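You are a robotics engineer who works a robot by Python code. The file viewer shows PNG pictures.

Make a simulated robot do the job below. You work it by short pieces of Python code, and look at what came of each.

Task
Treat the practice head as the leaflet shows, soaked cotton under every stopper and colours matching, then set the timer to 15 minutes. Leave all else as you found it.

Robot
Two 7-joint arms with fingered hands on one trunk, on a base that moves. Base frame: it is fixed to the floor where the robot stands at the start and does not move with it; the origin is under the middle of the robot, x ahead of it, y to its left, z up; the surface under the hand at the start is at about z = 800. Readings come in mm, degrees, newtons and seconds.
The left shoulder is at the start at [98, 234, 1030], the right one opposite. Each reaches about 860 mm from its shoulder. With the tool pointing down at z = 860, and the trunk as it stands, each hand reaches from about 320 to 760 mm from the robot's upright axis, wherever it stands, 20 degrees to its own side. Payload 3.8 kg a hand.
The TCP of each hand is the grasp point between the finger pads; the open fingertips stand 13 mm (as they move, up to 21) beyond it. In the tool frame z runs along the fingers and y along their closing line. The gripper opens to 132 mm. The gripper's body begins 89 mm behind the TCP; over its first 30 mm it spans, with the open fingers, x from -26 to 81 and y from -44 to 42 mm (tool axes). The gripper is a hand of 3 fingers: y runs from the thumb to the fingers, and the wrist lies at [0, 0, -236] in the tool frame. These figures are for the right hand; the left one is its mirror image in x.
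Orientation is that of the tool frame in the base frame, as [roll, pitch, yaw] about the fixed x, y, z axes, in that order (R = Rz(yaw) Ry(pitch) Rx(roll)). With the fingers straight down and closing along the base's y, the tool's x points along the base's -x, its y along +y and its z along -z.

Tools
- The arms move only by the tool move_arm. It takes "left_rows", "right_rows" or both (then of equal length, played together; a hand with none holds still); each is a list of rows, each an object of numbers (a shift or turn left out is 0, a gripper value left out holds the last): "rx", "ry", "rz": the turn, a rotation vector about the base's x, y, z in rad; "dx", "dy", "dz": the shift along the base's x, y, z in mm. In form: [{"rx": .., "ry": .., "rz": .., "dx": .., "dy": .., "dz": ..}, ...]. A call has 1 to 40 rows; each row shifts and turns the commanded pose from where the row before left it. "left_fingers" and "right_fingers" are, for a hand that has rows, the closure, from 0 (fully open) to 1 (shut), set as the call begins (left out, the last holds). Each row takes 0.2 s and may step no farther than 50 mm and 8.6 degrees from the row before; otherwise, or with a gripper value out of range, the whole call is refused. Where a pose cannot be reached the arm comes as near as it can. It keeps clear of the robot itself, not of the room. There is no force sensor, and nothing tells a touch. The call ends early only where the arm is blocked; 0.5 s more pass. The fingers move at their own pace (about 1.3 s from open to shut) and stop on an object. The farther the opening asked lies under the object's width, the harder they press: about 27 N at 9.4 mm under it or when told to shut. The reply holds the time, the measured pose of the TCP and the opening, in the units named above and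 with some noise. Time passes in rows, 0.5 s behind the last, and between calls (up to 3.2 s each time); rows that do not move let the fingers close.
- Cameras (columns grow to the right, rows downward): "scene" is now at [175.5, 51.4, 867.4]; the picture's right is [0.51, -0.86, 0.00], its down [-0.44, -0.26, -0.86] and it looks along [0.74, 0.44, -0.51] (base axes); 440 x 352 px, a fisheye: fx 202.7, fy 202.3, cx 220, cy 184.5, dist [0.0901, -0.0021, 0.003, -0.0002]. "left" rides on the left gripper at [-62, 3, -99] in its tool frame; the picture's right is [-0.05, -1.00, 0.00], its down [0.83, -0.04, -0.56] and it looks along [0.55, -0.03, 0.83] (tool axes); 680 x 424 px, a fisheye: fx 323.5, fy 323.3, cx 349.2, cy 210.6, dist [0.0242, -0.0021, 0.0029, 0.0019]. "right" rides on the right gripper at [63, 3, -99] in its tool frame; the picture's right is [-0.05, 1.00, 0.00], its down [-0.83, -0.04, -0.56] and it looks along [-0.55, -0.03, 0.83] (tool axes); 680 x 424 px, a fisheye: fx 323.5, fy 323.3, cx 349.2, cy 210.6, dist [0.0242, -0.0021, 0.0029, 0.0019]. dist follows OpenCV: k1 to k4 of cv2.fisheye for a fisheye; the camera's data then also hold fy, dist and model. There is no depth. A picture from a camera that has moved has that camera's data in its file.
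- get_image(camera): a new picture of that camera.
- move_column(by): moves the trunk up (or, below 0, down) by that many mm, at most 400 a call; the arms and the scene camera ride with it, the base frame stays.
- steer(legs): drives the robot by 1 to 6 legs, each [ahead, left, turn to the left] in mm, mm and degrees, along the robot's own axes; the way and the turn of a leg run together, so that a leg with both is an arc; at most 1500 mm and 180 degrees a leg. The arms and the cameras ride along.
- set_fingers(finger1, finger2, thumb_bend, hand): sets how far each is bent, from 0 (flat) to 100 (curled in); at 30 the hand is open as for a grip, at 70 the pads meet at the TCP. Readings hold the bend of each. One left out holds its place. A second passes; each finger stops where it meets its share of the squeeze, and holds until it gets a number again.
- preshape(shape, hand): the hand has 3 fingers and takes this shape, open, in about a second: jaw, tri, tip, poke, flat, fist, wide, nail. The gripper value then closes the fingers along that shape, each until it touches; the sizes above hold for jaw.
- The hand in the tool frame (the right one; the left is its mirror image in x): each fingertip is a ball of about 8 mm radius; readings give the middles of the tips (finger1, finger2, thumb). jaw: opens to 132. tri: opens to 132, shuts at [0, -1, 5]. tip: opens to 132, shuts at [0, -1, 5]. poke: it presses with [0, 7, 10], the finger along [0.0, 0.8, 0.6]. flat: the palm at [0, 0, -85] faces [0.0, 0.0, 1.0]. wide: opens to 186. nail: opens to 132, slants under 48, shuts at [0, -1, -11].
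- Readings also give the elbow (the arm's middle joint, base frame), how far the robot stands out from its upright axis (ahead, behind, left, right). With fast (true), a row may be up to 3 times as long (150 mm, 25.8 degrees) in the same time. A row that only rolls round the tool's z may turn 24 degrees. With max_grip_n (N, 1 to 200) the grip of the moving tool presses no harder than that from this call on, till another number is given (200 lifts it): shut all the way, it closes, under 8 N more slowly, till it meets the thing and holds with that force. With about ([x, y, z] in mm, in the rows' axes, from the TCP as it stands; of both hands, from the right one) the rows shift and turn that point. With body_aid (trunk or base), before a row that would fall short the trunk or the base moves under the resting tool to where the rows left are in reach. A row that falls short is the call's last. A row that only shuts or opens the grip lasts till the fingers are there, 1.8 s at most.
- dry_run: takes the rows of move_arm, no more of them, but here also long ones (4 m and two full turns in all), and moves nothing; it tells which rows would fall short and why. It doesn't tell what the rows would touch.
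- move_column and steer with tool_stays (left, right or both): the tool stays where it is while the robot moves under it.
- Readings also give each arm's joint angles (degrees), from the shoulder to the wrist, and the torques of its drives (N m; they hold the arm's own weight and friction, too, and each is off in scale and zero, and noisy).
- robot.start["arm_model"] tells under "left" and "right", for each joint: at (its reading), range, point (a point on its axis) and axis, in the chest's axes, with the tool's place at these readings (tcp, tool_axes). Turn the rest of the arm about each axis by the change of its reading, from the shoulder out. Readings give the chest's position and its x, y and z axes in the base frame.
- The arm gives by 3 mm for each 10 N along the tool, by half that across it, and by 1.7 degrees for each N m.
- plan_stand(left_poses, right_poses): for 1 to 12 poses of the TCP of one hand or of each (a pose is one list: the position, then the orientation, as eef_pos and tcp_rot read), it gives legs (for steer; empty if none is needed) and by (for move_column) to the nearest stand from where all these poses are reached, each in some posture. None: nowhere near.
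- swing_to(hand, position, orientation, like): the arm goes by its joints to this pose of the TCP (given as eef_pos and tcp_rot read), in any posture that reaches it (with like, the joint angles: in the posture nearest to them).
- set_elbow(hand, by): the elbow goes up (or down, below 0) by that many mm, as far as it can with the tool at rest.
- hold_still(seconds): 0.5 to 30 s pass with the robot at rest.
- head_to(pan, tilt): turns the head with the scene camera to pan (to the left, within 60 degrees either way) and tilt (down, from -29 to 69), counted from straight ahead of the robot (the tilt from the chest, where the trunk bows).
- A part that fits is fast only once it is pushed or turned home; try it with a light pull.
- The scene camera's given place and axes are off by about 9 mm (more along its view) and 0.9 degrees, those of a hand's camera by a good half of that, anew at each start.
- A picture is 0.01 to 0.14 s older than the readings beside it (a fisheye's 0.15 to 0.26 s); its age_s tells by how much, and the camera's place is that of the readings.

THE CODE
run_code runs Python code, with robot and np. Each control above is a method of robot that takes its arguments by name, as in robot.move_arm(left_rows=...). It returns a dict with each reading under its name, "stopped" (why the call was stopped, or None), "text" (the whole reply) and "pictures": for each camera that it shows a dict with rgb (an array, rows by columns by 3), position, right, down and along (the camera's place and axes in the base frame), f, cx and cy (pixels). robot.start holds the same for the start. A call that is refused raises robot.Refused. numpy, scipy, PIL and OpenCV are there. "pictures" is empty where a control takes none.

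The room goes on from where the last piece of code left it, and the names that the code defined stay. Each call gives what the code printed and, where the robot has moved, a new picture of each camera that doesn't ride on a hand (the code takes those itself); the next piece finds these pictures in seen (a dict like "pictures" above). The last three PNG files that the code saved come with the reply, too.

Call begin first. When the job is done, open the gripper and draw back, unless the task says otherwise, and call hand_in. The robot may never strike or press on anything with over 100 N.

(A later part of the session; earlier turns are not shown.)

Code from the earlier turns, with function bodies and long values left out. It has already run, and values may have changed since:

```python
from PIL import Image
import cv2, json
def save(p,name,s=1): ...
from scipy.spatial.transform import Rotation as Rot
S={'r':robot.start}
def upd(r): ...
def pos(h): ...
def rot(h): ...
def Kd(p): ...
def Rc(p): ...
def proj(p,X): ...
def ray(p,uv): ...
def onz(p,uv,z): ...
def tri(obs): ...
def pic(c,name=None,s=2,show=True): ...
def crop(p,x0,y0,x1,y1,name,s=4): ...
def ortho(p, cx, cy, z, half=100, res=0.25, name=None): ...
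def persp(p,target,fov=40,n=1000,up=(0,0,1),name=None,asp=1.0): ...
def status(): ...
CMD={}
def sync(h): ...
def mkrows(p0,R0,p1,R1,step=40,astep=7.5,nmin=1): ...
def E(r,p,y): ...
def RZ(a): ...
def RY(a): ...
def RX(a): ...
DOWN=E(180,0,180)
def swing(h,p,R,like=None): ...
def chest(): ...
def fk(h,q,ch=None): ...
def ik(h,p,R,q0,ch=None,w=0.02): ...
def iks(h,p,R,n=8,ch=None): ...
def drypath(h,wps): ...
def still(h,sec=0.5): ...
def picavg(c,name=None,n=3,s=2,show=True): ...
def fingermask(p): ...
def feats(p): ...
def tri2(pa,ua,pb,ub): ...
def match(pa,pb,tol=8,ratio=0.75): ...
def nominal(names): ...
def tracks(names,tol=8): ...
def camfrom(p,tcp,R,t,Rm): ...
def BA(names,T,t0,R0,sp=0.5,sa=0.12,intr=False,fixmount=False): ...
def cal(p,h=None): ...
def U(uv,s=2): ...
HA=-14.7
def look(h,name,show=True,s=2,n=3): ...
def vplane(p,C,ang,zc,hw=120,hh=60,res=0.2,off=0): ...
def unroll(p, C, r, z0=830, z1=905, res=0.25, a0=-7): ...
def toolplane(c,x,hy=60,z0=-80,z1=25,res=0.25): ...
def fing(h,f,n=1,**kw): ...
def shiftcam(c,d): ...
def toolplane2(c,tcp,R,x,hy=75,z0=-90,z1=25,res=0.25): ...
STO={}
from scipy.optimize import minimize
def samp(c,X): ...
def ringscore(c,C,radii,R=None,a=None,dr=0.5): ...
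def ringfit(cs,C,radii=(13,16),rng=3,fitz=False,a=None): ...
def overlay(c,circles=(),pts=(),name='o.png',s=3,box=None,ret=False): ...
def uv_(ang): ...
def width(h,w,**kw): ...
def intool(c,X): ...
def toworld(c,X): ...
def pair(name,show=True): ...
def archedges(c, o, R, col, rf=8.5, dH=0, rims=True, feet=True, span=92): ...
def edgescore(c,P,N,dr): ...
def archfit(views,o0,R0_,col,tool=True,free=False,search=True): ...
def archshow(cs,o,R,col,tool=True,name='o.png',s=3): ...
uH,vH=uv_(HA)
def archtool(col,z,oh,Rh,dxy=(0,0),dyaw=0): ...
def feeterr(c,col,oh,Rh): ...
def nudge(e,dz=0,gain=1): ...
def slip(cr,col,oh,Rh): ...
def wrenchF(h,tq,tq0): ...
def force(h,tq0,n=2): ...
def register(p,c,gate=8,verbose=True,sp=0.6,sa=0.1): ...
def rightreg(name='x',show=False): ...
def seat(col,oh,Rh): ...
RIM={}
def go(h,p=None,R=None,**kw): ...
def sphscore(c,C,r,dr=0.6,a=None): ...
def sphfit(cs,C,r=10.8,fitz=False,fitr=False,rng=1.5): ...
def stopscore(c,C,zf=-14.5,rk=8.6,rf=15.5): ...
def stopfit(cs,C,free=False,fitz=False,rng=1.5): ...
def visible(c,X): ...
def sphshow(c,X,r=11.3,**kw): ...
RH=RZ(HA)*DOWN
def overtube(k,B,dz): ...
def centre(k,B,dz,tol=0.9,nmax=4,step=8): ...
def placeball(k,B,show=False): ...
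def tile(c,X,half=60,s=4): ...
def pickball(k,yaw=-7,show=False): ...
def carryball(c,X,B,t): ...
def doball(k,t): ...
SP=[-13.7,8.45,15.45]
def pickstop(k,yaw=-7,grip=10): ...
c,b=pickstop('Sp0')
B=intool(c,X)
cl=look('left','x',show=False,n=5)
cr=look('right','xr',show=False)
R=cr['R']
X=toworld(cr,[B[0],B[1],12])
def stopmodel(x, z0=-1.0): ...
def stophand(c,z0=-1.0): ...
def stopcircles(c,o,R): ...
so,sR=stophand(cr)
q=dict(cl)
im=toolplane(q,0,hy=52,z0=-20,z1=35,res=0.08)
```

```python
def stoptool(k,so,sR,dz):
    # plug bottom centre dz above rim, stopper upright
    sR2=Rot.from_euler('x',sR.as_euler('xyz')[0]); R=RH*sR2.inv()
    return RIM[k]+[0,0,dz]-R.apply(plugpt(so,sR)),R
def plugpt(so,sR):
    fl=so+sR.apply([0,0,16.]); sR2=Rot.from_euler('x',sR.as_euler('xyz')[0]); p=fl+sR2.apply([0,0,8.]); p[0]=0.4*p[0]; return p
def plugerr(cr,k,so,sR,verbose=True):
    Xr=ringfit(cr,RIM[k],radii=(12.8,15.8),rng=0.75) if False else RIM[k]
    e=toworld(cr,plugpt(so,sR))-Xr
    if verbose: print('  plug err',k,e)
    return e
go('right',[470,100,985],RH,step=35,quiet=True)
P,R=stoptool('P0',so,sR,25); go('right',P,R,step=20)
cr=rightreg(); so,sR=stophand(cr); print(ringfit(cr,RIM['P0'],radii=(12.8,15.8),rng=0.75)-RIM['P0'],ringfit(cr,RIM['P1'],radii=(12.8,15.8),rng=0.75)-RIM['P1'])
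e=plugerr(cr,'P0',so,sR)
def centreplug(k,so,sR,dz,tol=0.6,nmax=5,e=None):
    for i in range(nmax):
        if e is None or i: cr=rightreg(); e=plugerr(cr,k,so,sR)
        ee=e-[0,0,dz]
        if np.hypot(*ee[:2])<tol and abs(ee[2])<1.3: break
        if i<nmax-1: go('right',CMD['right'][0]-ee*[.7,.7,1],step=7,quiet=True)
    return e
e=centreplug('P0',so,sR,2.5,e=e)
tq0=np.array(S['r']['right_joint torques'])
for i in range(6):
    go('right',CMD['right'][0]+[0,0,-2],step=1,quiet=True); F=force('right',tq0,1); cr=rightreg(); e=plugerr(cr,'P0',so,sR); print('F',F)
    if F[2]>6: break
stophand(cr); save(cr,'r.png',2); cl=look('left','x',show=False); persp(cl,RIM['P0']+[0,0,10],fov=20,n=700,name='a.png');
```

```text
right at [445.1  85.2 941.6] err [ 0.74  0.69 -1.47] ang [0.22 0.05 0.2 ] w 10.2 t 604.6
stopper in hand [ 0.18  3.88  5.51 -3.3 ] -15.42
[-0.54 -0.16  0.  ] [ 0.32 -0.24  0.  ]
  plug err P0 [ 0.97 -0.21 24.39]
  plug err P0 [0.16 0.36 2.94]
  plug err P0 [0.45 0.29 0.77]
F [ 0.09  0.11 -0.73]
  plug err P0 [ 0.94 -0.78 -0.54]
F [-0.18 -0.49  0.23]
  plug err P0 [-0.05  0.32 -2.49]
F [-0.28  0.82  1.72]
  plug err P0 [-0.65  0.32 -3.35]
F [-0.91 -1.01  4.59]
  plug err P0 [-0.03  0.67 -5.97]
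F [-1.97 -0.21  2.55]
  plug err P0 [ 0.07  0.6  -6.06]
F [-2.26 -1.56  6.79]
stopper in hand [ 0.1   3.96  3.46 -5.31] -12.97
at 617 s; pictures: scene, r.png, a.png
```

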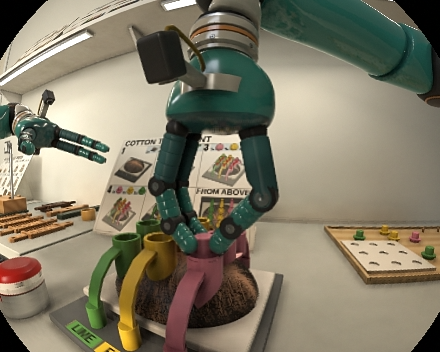

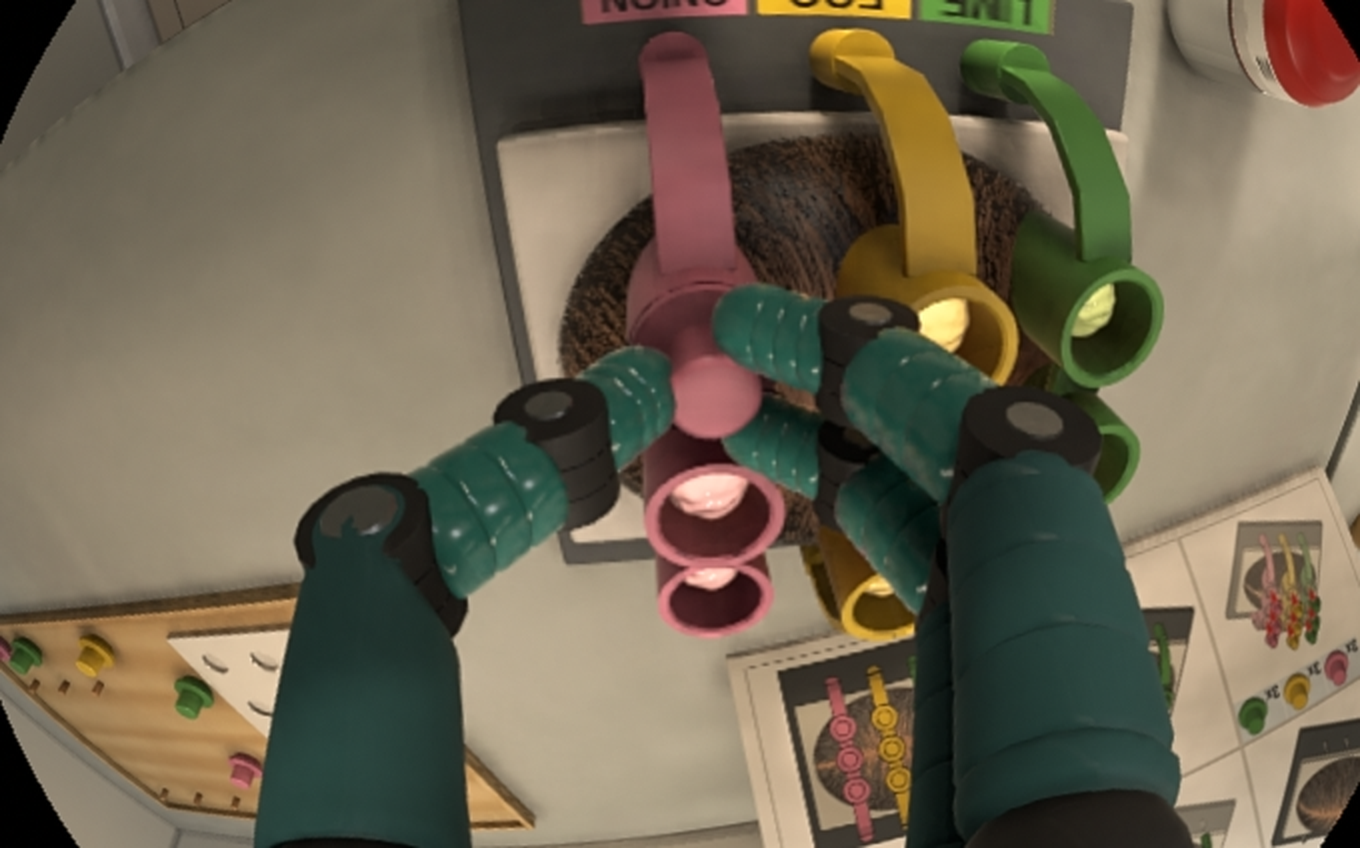

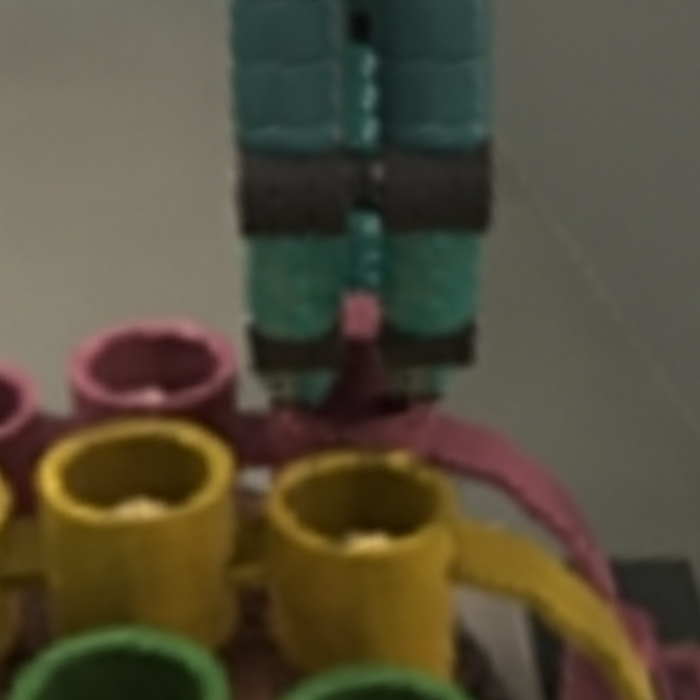

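```python
for i in range(4):
    go('right',CMD['right'][0]+[0,0,-1.7],step=1,quiet=True); F=force('right',tq0,2); cr=rightreg(); e=plugerr(cr,'P0',so,sR); print('F',F)
    if F[2]>14: break
stophand(cr); zc=CMD['right'][0][2]-pos('right')[2]; print(zc)
a=tile(cr,RIM['P0'])
go('right',CMD['right'][0]+[0,0,-zc],step=2,quiet=True)
for i in range(3):
    go('right',CMD['right'][0]+[0,0,1.2],step=1,quiet=True); F=force('right',tq0,2); cr=rightreg(); e=plugerr(cr,'P0',so,sR); print('pull F',F,ringfit(cr,RIM['P1'],radii=(12.8,15.8),rng=1.5)-RIM['P1'])
    if F[2]<-2: break
Image.fromarray(np.concatenate([a,tile(cr,RIM['P0'])],1)).save('a.png')
cl=look('left','x',show=False); persp(cl,RIM['P0']+[0,0,-20],fov=30,n=700,name='b.png');
```

```text
right at [445.6  85.9 911.3] err [1.92 1.24 3.81] ang [0.24 0.14 0.3 ] w 9.5 t 618.1
  plug err P0 [ 0.1   0.05 -6.38]
F [-2.33 -1.18  9.71]
right at [443.7  84.1 912.4] err [ 0.02 -0.56  6.61] ang [0.32 0.02 0.3 ] w 10.4 t 620.4
  plug err P0 [-0.17 -0.29 -6.51]
F [-1.31 -2.5  14.34]
stopper in hand [-0.28  4.09  3.44 -4.99] -12.93
-6.612483431868213
  plug err P0 [ 0.1   0.32 -4.26]
pull F [ 1.15 -0.43 -0.25] [1.26 0.43 0.  ]
  plug err P0 [ 0.67 -0.19 -2.64]
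pull F [ 0.1  -0.85  1.13] [ 2.9  -0.26  0.  ]
  plug err P0 [ 0.79 -0.45 -1.64]
pull F [ 0.09 -1.32  0.39] [ 0.63 -0.65  0.  ]
at 630 s; pictures: scene, a.png, b.png
```

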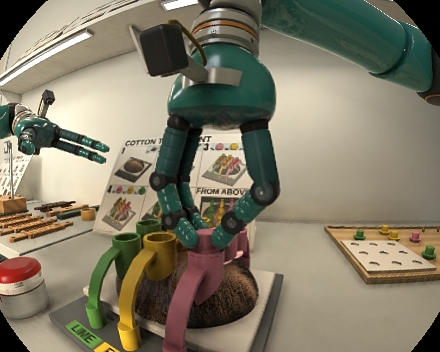

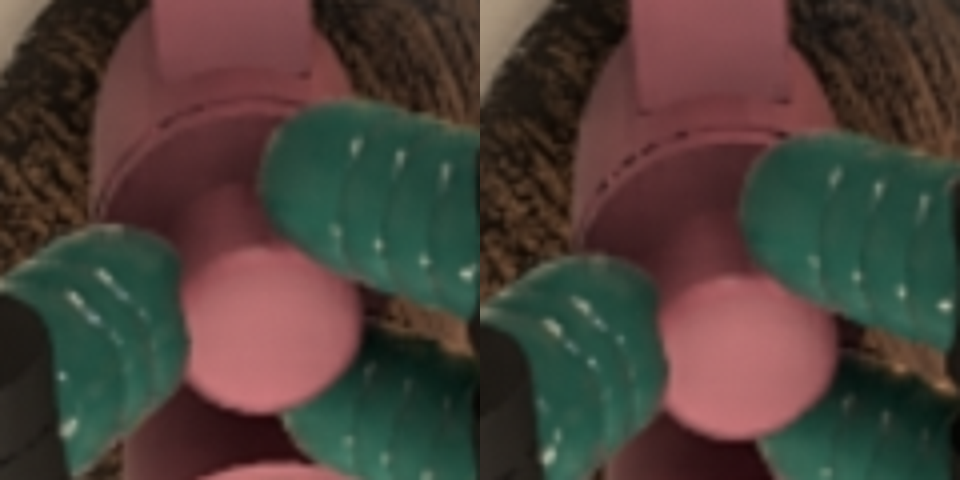

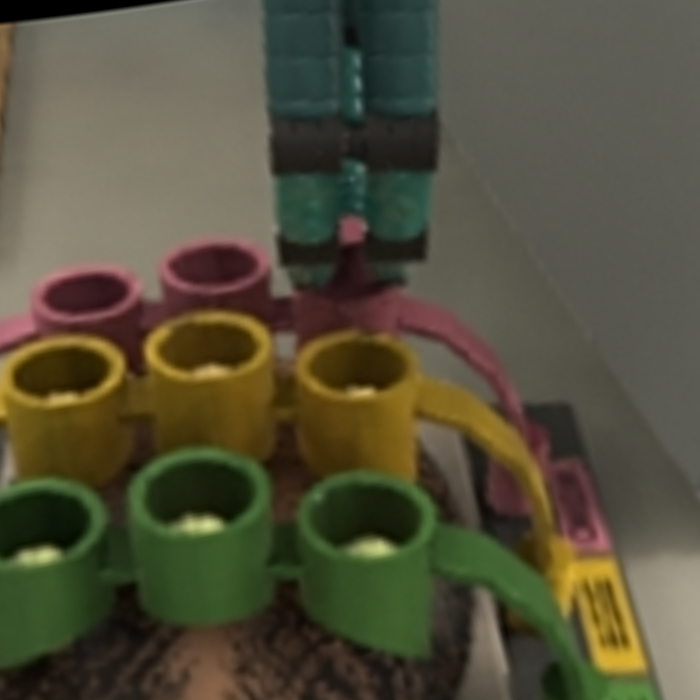

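```python
for i in range(7):
    go('right',CMD['right'][0]+[0,0,-1.7],step=1,quiet=True); F=force('right',tq0,1); print('F',F,pos('right'))
    if F[2]>8: break
cr=rightreg(); plugerr(cr,'P0',so,sR)
go('right',CMD['right'][0]+[0,0,2.5],step=2,quiet=True)
width('right',22); still('right')
go('right',CMD['right'][0]+[0,0,24],step=8,quiet=True)
go('right',RIM['P0']+25*uH+[0,0,65],RH,step=25,quiet=True,f=0.6)
cr=rightreg(); save(cr,'r.png',2)
for k in ['P1','P2','Y0','Y1']: print(k,ringfit(cr,RIM[k],radii=(12.8,15.8),rng=0.75)-RIM[k])
cl=look('left','x',show=False); persp(cl,RIM['P0']+[0,0,-20],fov=30,n=700,name='b.png');
print(stopfit([cr,cl],RIM['P0']+[0,0,18],fitz=True)[0]-RIM['P0'])
```

```text
F [-0.5  -1.99  1.89] [444.6  84.8 914.5]
F [-2.85 -1.55  3.57] [444.9  84.8 913. ]
F [-2.97 -2.66  5.29] [444.3  85.2 912. ]
F [-1.33 -1.72  7.7 ] [444.2  85.  911.9]
right at [444.2  85.  911.7] err [0.52 0.34 4.2 ] ang [0.15 0.17 0.3 ] w 9.7 t 635.0
F [-2.14 -2.43 11.76] [444.2  84.9 911.7]
  plug err P0 [-0.1  -0.38 -5.9 ]
w 23.9 tips [[11.9, 20.4, 4.0], [-11.1, 22.7, 4.9], [-0.3, -20.0, 4.8]] bend [63.0, 62.0, 63.0] 
P1 [-1.16 -0.21  0.  ]
P2 [-0.41 -0.05  0.  ]
Y0 [-0.17 -0.16  0.  ]
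Y1 [-0.13 -0.42  0.  ]
[-1.27 -3.05 18.1 ]
at 641 s; pictures: scene, r.png, b.png
```

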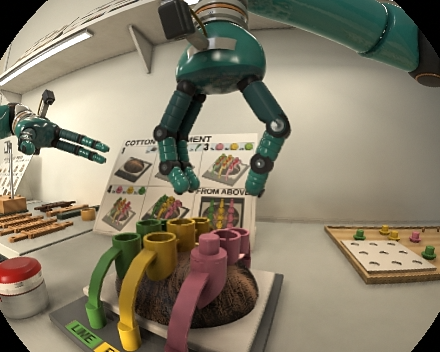

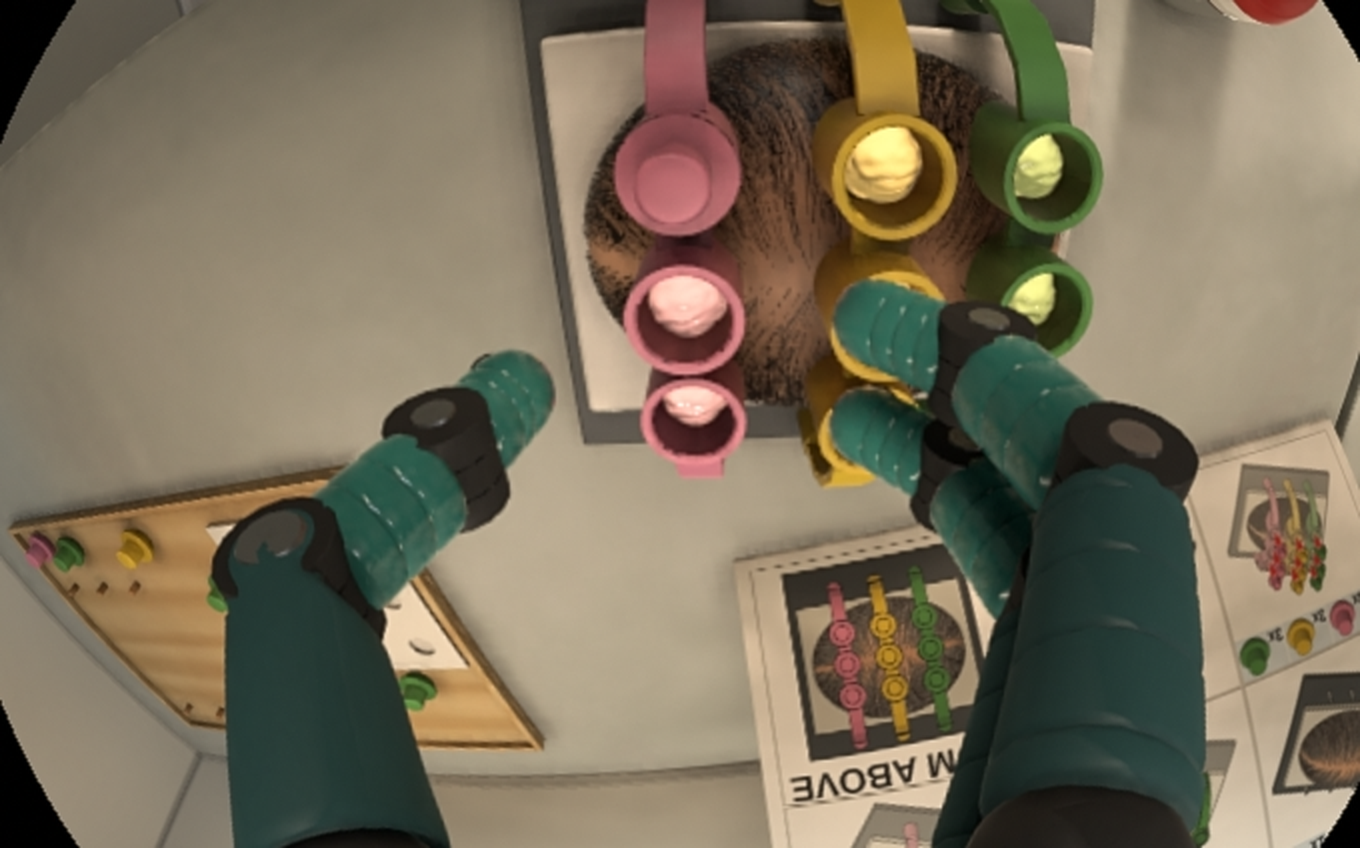

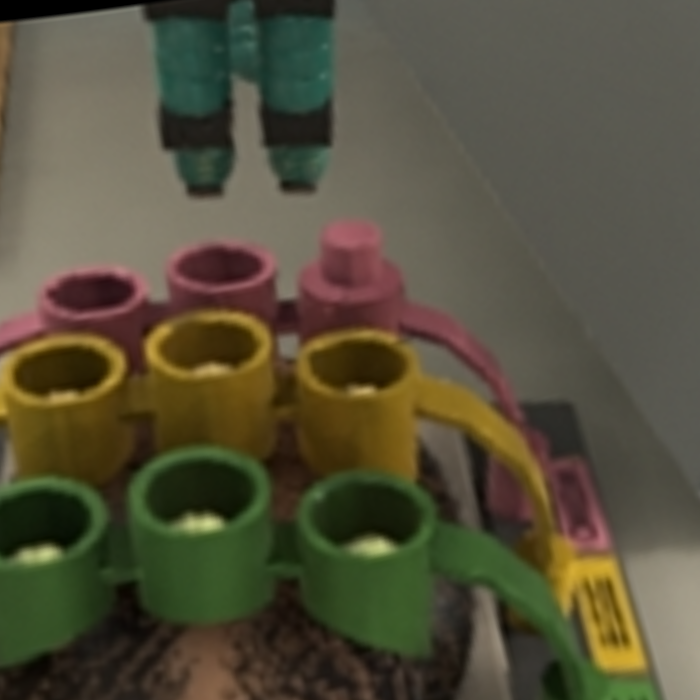

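```python
def placestop(k,so=None):
    go('right',[560,-80,990],RH,step=35,quiet=True)
    go('right',[*RIM[k][:2],985],RH,step=35,quiet=True)
    cr=rightreg(); w=S['r']['right_gripper_width']; assert 7<w<16,w
    so,sR=stophand(cr)
    P,R=stoptool(k,so,sR,25); go('right',P,R,step=20,quiet=True)
    cr=rightreg(); so,sR=stophand(cr); a=overlay(cr,stopcircles(cr,so,sR),s=4,box=(290,110,410,230),ret=True)
    Xr=ringfit(cr,RIM[k],radii=(12.8,15.8),rng=0.75,a=np.arange(90,271,5.)+HA); print('rim seen',Xr-RIM[k])
    P,R=stoptool(k,so,sR,25)
    if np.degrees((R*CMD['right'][1].inv()).magnitude())>1.2: go('right',P,R,quiet=True); cr=rightreg()
    e=plugerr(cr,k,so,sR)
    e=centreplug(k,so,sR,2.5,e=e)
    assert np.hypot(*e[:2])<1.3
    tq0=np.array(S['r']['right_joint torques'])
    for i in range(10):
        go('right',CMD['right'][0]+[0,0,-2],step=1,quiet=True); F=force('right',tq0,1); cr=rightreg(); e=plugerr(cr,k,so,sR,False); print('   ',e,'F',F)
        if F[2]>14 or (F[2]>9 and e[2]>-4.5): break
    ok=e[2]<-5 and F[2]>12
    b=tile(cr,RIM[k])
    return ok,a,b,(so,sR,tq0)
def release(k):
    zc=pos('right')[2]-CMD['right'][0][2]
    go('right',CMD['right'][0]+[0,0,max(0,zc-2)],step=2,quiet=True)
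    width('right',21); still('right')
    go('right',CMD['right'][0]+[0,0,26],step=8,quiet=True)
    go('right',RIM[k]+25*uH+[0,0,70],RH,step=25,quiet=True,f=0.6)
    cr=rightreg(); return cr
def dostop(s,k,yaw=-7):
    global LAST
    go('right',[560,-80,990],RZ(-10)*DOWN,quiet=True)
    c,b=pickstop(s,yaw,grip=8)
    ok,a,b,LAST=placestop(k)
    if not ok:
        Image.fromarray(np.concatenate([a,b],1)).save('a.png'); raise RuntimeError('not seated')
    cr=release(k); cl=look('left','x',show=False)
    return np.concatenate([a,b,tile(cr,RIM[k]),persp(cl,RIM[k]+[0,0,5],fov=14,n=480)],1)
ims=[dostop('Sp1','P2')]
Image.fromarray(np.concatenate(ims,0)).save('a.png')
```

```text
right at [ 701.9 -369.7  904.5] err [-0.46 -0.83 -4.8 ] ang [ 0.33  0.26 -0.  ] w 27.0 t 644.9
Sp1 seen [-0.61 -1.44  0.  ] arm [ 1.18 -0.44 -1.98] elbow [413.5, -437.9, 1091.2]
before close, knob top in tool [0.79 2.43 0.92]
w 9.6 tips [[12.4, 12.3, 5.9], [-12.4, 11.9, 4.8], [0.1, -15.3, 3.8]] bend [68.0, 68.0, 66.0] 
w 10.2 tips [[12.4, 12.3, 5.9], [-12.4, 11.9, 4.8], [-0.1, -14.1, 4.1]] bend [68.0, 68.0, 66.0] 
w 9.6 [[12.0, 10.9, 5.6], [-12.3, 11.5, 5.3], [-0.1, -14.1, 4.1]]
stopper in hand [ 0.84  1.75 -1.6  -0.83] -13.52
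stopper in hand [ 0.85  1.6  -2.17 -0.94] -15.24
rim seen [-1.19  0.52  0.  ]
  plug err P2 [ 2.47 -0.01 24.21]
  plug err P2 [-0.55  0.23  2.79]
    [-0.28  0.34  1.1 ] F [ 0.04 -1.03  0.9 ]
    [-0.52  1.28 -0.61] F [ 0.08 -0.27  1.33]
    [ 0.07  1.15 -2.78] F [-0.72 -0.56  1.48]
    [ 0.42  1.3  -5.11] F [0.07 0.13 1.15]
    [ 0.01  0.92 -5.77] F [-0.33 -0.64  4.17]
    [-0.01  1.25 -6.01] F [ 0.68 -0.83  7.39]
right at [518.5  69.1 911.9] err [1.36 1.9  4.13] ang [ 0.49 -0.13 -0.2 ] w 9.9 t 671.2
    [ 0.02  1.68 -6.13] F [-0.39 -1.16  9.83]
right at [518.4  68.7 911.6] err [1.26 1.5  5.83] ang [ 0.61 -0.06 -0.2 ] w 10.3 t 672.7
    [ 0.02  0.94 -6.7 ] F [-0.18  0.62 12.7 ]
right at [518.2  68.5 911.1] err [1.06 1.3  7.33] ang [ 0.68 -0.18 -0.2 ] w 10.6 t 674.3
    [ 0.25  1.47 -7.  ] F [ 0.67  0.61 17.88]
w 22.7 tips [[11.8, 18.0, 4.2], [-13.2, 17.5, 3.8], [0.0, -19.0, 4.0]] bend [64.0, 64.0, 64.0]
at 681 s; pictures: scene, a.png
```

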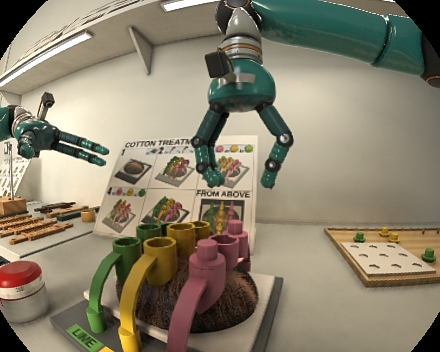

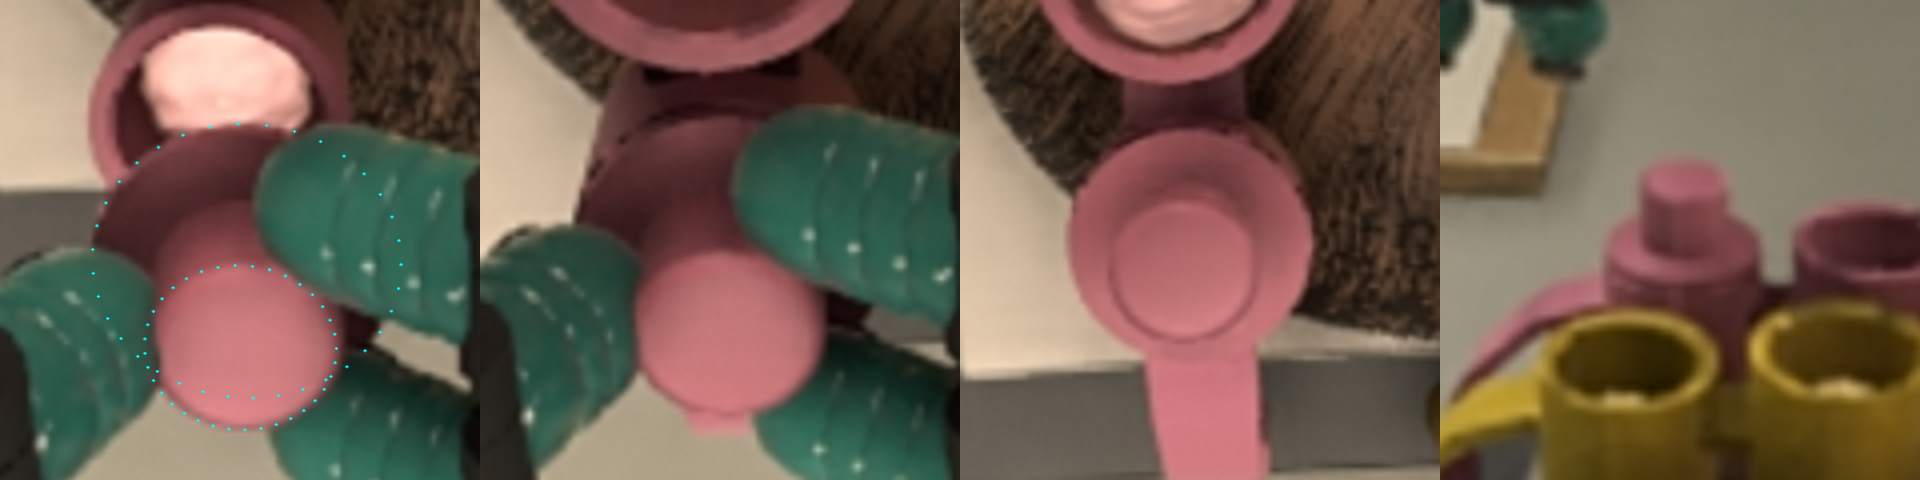

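```python
ims=[dostop('Sg1','G0')]
Image.fromarray(np.concatenate(ims,0)).save('a.png')
ims.append(dostop('Sp2','P1'))
Image.fromarray(np.concatenate(ims,0)).save('a.png')
```

```text
Sg1 seen [0.88 0.28 0.  ] arm [2.29 0.29 0.34] elbow [256.2, -511.3, 1186.8]
before close, knob top in tool [ 0.98  3.2  -0.66]
w 10.4 tips [[12.5, 14.4, 5.7], [-12.5, 14.4, 6.1], [-0.3, -15.0, 5.1]] bend [65.0, 66.0, 67.0] 
w 11.7 tips [[12.5, 14.4, 5.7], [-12.5, 14.4, 6.1], [0.1, -14.5, 3.8]] bend [65.0, 66.0, 66.0] 
w 9.4 [[12.2, 13.4, 4.4], [-12.5, 9.8, 4.9], [-0.4, -12.9, 3.9]]
stopper in hand [ 1.    3.89  8.62 -0.17] -10.69
stopper in hand [2.07 2.72 0.47 1.67] -14.82
rim seen [-0.09  0.21  0.  ]
  plug err G0 [ 1.81  0.09 25.2 ]
  plug err G0 [-0.43  0.91  2.45]
  plug err G0 [ 0.82 -0.01  2.33]
  plug err G0 [-0.28  0.19  2.51]
    [-0.18 -1.2   0.18] F [-0.19 -0.98 -0.05]
    [-0.09 -1.13 -1.62] F [-0.27 -1.06  0.54]
    [-0.03 -0.95 -4.15] F [ 0.15 -0.83  0.53]
    [ 0.18 -0.87 -5.43] F [ 0.13 -1.35  0.83]
    [ 0.6  -0.01 -6.49] F [0.59 0.45 2.74]
    [ 0.61  0.29 -6.77] F [ 2.46 -0.84  7.88]
right at [472.1 183.1 910.7] err [2.47 1.78 3.52] ang [ 0.39 -0.21  0.2 ] w 10.4 t 716.3
    [ 0.72  0.68 -7.06] F [ 0.1  -1.36 11.54]
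right at [471.9 182.7 910.6] err [2.27 1.38 5.42] ang [ 0.59 -0.26  0.2 ] w 10.9 t 718.1
    [ 0.47  0.25 -6.96] F [ 2.74  1.79 15.89]
w 21.0 tips [[12.5, 18.0, 4.7], [-12.3, 14.6, 3.8], [-0.1, -16.5, 2.9]] bend [64.0, 66.0, 64.0] 
Sp2 seen [0.32 0.81 0.  ] arm [ 1.22 -0.13  0.36] elbow [245.6, -511.6, 1194.7]
before close, knob top in tool [0.5  1.95 0.11]
w 10.7 tips [[12.1, 13.3, 4.9], [-12.0, 12.3, 4.8], [0.4, -15.3, 4.7]] bend [67.0, 68.0, 66.0] 
w 9.5 tips [[12.1, 13.3, 4.9], [-12.0, 12.3, 4.8], [-0.3, -13.5, 4.0]] bend [67.0, 68.0, 67.0] 
w 9.0 [[11.3, 12.2, 5.1], [-12.0, 12.3, 4.8], [-0.3, -13.5, 4.0]]
stopper in hand [ 1.    2.27 -3.16  3.93] -13.53
right at [486.3  78.3 952. ] err [3.69 2.16 0.52] ang [0.01 0.2  0.  ] w 9.5 t 744.0
stopper in hand [ 1.11  2.68  2.86 -1.64] -15.71
rim seen [-0.53 -1.04  0.  ]
  plug err P1 [ 2.18  0.65 25.5 ]
  plug err P1 [0.53 0.08 1.67]
    [ 0.89  0.26 -0.29] F [-0.05  0.59  0.35]
    [ 0.76 -0.25 -2.06] F [ 0.2  -0.28  0.57]
    [ 1.15 -0.44 -3.23] F [-0.76 -0.73  1.77]
    [ 0.9  -0.33 -5.2 ] F [-0.06 -0.    0.65]
    [ 0.22 -0.29 -6.44] F [-0.82 -0.22  3.47]
    [ 0.27 -0.29 -6.55] F [ 0.17 -0.86  7.37]
right at [481.8  75.1 919.5] err [ 1.35 -0.44  5.25] ang [ 0.16  0.06 -0.  ] w 9.1 t 758.0
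    [ 0.04 -0.05 -6.73] F [-0.17 -1.17 11.1 ]
right at [481.8  75.2 919.4] err [ 1.35 -0.34  7.15] ang [ 0.04 -0.01  0.  ] w 9.2 t 759.5
    [ 0.13 -0.02 -6.64] F [-2.27 -2.36 12.99]
right at [482.1  75.7 918.7] err [1.65 0.16 8.45] ang [ 0.14 -0.04  0.  ] w 10.7 t 761.4
    [ 0.45  0.66 -7.47] F [-2.55 -0.64 19.09]
w 20.0 tips [[12.4, 16.2, 4.5], [-12.1, 16.5, 3.5], [0.4, -17.2, 3.5]] bend [65.0, 66.0, 64.0]
at 769 s; pictures: scene, a.png
```

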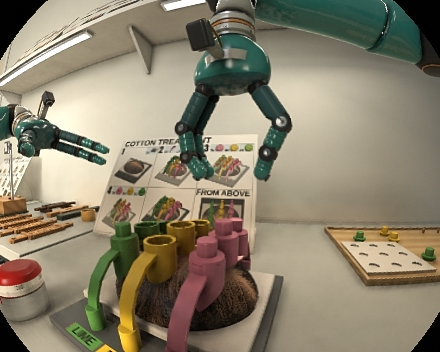

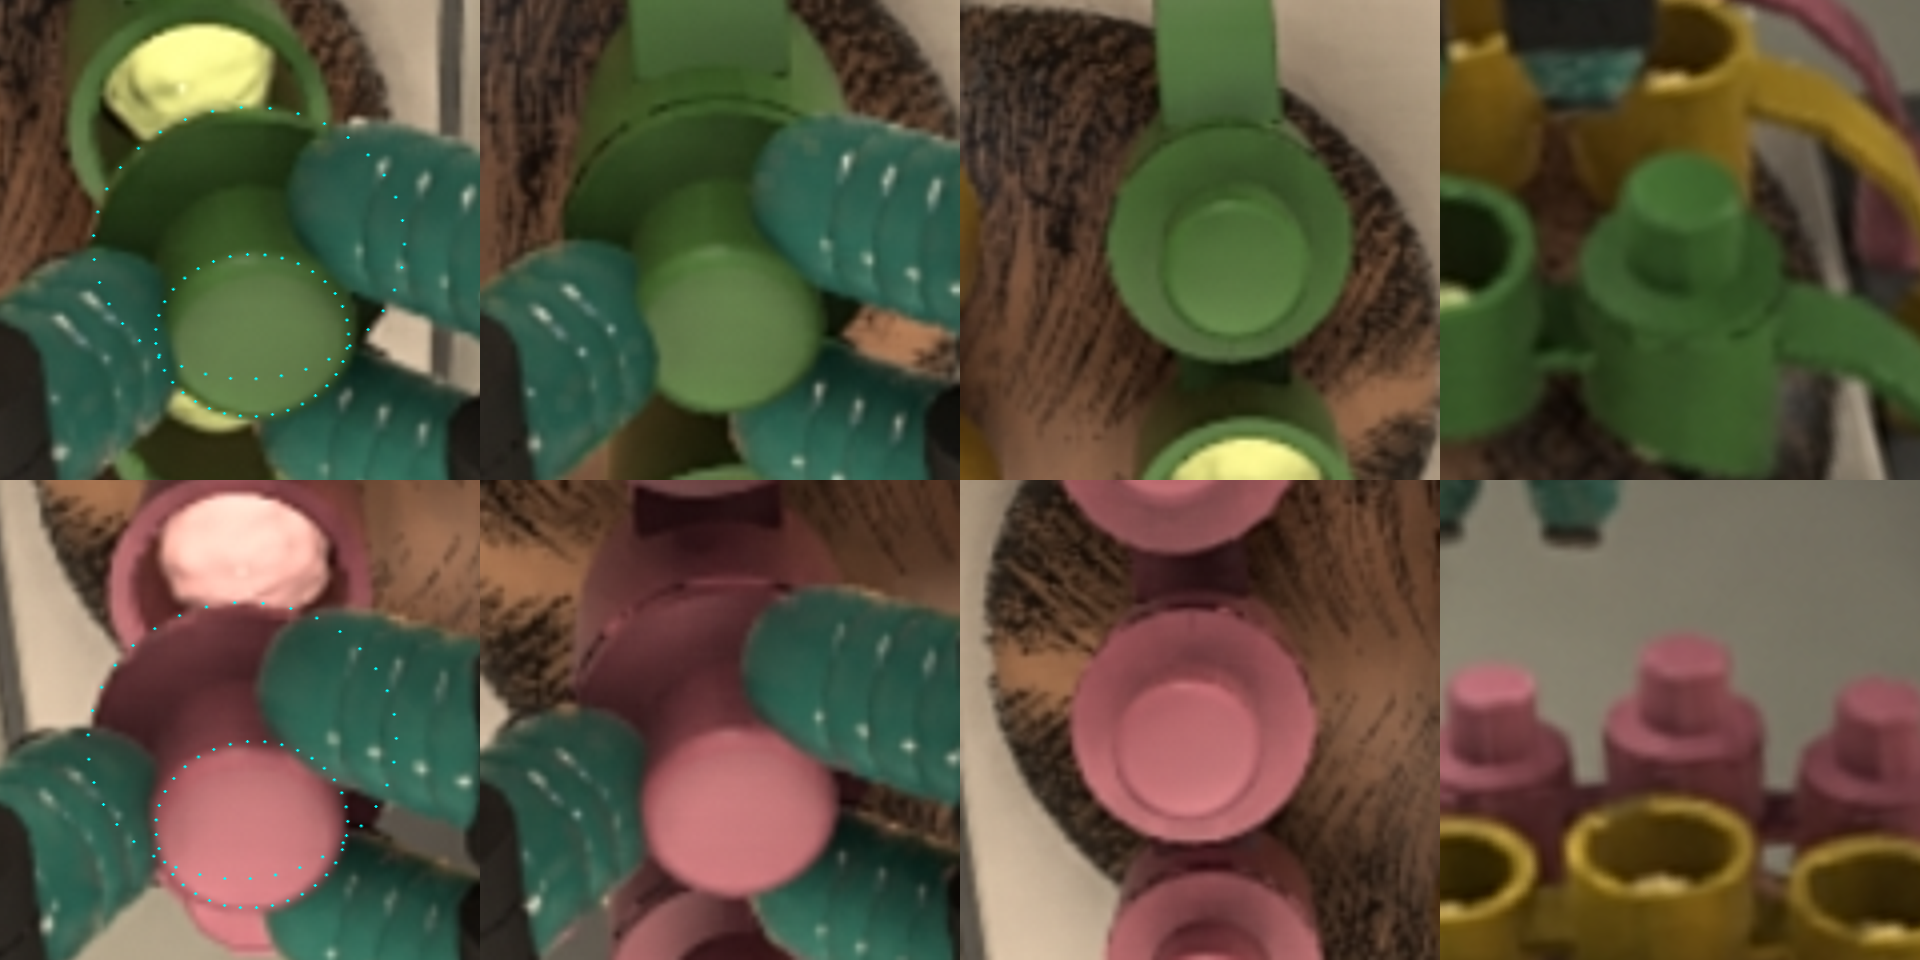

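```python
CMD['right'][0]=CMD['right'][0]+[1.3,0.4,0]
ims=[dostop('Sg0','G2')]
Image.fromarray(np.concatenate(ims,0)).save('a.png')
ims.append(dostop('Sg2','G1'))
Image.fromarray(np.concatenate(ims,0)).save('a.png')
```

```text
Sg0 seen [ 1.17 -0.11  0.  ] arm [2.07 0.43 1.55] elbow [359.2, -478.2, 1128.8]
before close, knob top in tool [ 0.93  2.1  -0.86]
w 11.9 tips [[12.4, 14.5, 4.8], [-11.8, 14.5, 5.5], [0.0, -15.6, 4.2]] bend [66.0, 66.0, 67.0] 
w 13.2 tips [[12.9, 16.2, 5.1], [-11.8, 14.5, 5.5], [0.2, -13.7, 3.3]] bend [65.0, 65.0, 66.0] 
w 13.4 [[12.6, 12.5, 4.5], [-11.8, 14.5, 5.5], [0.1, -13.1, 3.1]]
stopper in hand [0.95 4.11 6.13 1.52] -8.77
stopper in hand [ 4.15  2.71 -1.11 -6.4 ] -13.56
rim seen [ 1.81 -0.05  0.  ]
  plug err G2 [ 1.32  0.9  26.23]
  plug err G2 [ 0.04 -0.3   3.36]
    [ 0.13 -0.39  2.21] F [-0.36 -1.54  1.74]
    [-0.43  0.7   0.39] F [ 0.6  -1.27  2.9 ]
right at [544.2 162.6 918.7] err [0.53 0.66 4.91] ang [ 0.06 -0.22  0.2 ] w 11.9 t 793.0
    [-0.27  0.65 -0.91] F [0.84 0.25 3.44]
right at [544.4 162.1 918.2] err [0.73 0.16 6.41] ang [ 0.15 -0.25  0.2 ] w 10.9 t 794.9
    [-0.08  0.27 -1.3 ] F [0.22 0.24 8.45]
right at [545.3 162.9 915.9] err [1.63 0.96 6.11] ang [ 0.25 -0.27  0.1 ] w 11.0 t 796.4
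    [-0.03  0.1  -1.93] F [ 0.52 -0.03 10.52]
Traceback (most recent call last):
  File "code79", line 3, in <module>
    ims=[dostop('Sg0','G2')]
         ~~~~~~^^^^^^^^^^^^
  File "code77", line 35, in dostop
    Image.fromarray(np.concatenate([a,b],1)).save('a.png'); raise RuntimeError('not seated')
                                                            ^^^^^^^^^^^^^^^^^^^^^^^^^^^^^^^^
RuntimeError: not seated
at 798 s; pictures: scene, a.png
```

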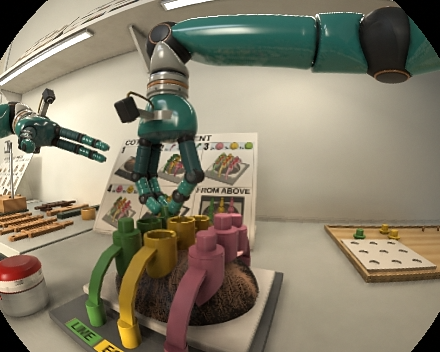

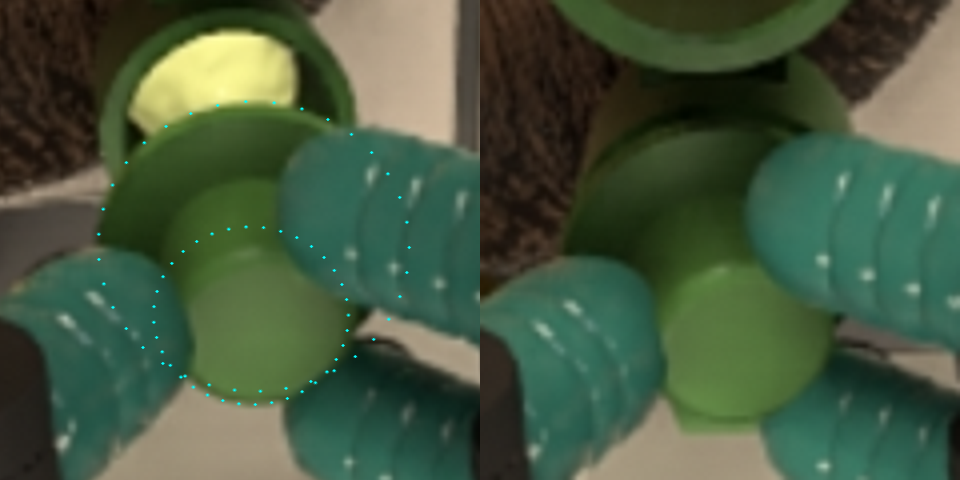

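```python
cl,cr=pair('z0',show=False)
a=persp(cl,RIM['G2']+[0,0,5],fov=16,n=700); b=overlay(cr,[(RIM['G2']+[0,0,3],15.5),(RIM['G2']+[0,0,18],8.6),(RIM['G1'],12.8)],s=5,box=(280,100,420,240),ret=True)
Image.fromarray(np.concatenate([a,b],1)).save('a.png'); print(intool(cr,RIM['G2']+[0,0,18]),S['r']['right_fingertips'],S['r']['right_gripper_width'])
```

```text
reg n 124 inl 102 med 0.37 d [-0.13  0.16  0.14  0.03 -0.06 -0.07]
reg n 186 inl 174 med 0.25 d [-0.02  0.15  0.02  0.04 -0.02 -0.01]
true tcp [544.29 162.56 916.66] [-179.23    0.23  165.39]
[0.66 2.86 3.05] [[11.7, 13.0, 4.0], [-11.5, 13.3, 6.6], [0.1, -11.7, 3.1]] 11.1
at 798 s; pictures: scene, a.png
```

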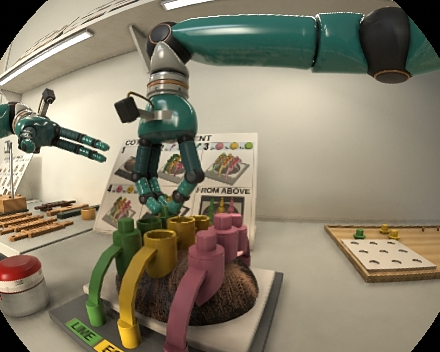

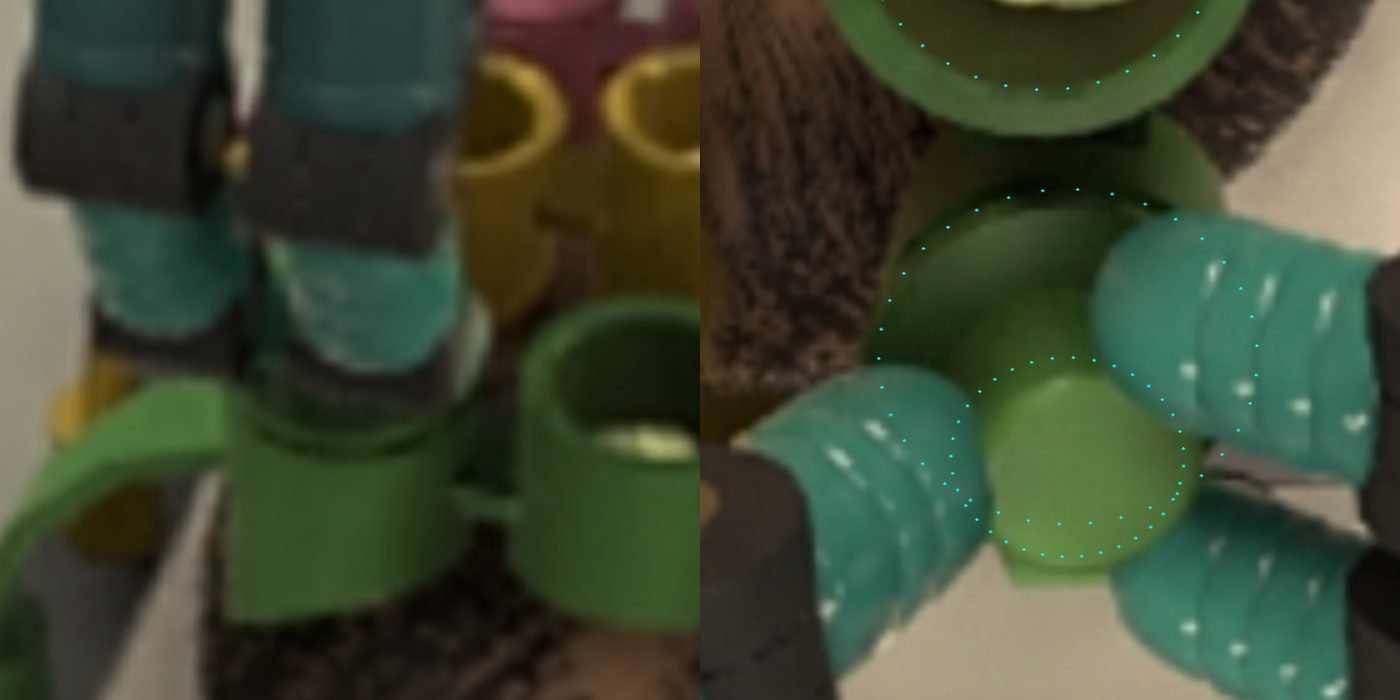

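```python
so,sR,tq0=LAST
for i in range(5):
    go('right',CMD['right'][0]+[0,0,-2],step=1,quiet=True); F=force('right',tq0,1); cr=rightreg(); e=plugerr(cr,'G2',so,sR,False); print('   ',e,'F',F)
    if F[2]>17: break
b=tile(cr,RIM['G2'])
cr=release('G2'); cl=look('left','x',show=False)
Image.fromarray(np.concatenate([b,tile(cr,RIM['G2']),persp(cl,RIM['G2']+[0,0,5],fov=14,n=480)],1)).save('a.png')
persp(cl,RIM['G1']+[0,0,-10],fov=32,n=900,name='b.png');
```

```text
right at [544.5 162.5 912.7] err [0.83 0.56 4.91] ang [ 0.25 -0.27  0.1 ] w 10.6 t 798.8
    [-0.46  0.05 -5.2 ] F [-0.16 -0.56  7.77]
right at [544.5 162.7 912.2] err [0.83 0.76 6.41] ang [ 0.35 -0.3   0.2 ] w 11.2 t 800.3
    [-0.39  0.44 -5.54] F [ 0.98 -1.16  9.42]
right at [544.4 162.6 912.5] err [0.73 0.66 8.71] ang [ 0.54 -0.35  0.  ] w 11.5 t 801.9
    [-0.3   0.3  -6.06] F [ 0.48 -0.41 14.08]
right at [544.4 163.9 910.8] err [0.73 1.96 9.01] ang [ 0.49 -0.54  0.1 ] w 13.3 t 803.5
    [-0.06  1.63 -6.94] F [-0.08  0.57 15.51]
right at [544.  165.3 910.5] err [ 0.33  3.36 10.71] ang [ 0.49 -0.54  0.  ] w 13.8 t 805.3
    [-0.1   1.65 -7.45] F [ 0.33 -0.78 17.35]
right at [544.1 162.1 912.7] err [0.43 0.16 4.2 ] ang [ 0.15 -0.25  0.1 ] w 11.0 t 807.6
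w 20.8 tips [[12.2, 15.8, 4.6], [-12.0, 17.9, 4.6], [-0.2, -17.4, 3.8]] bend [65.0, 65.0, 65.0]
at 813 s; pictures: scene, a.png, b.png
```

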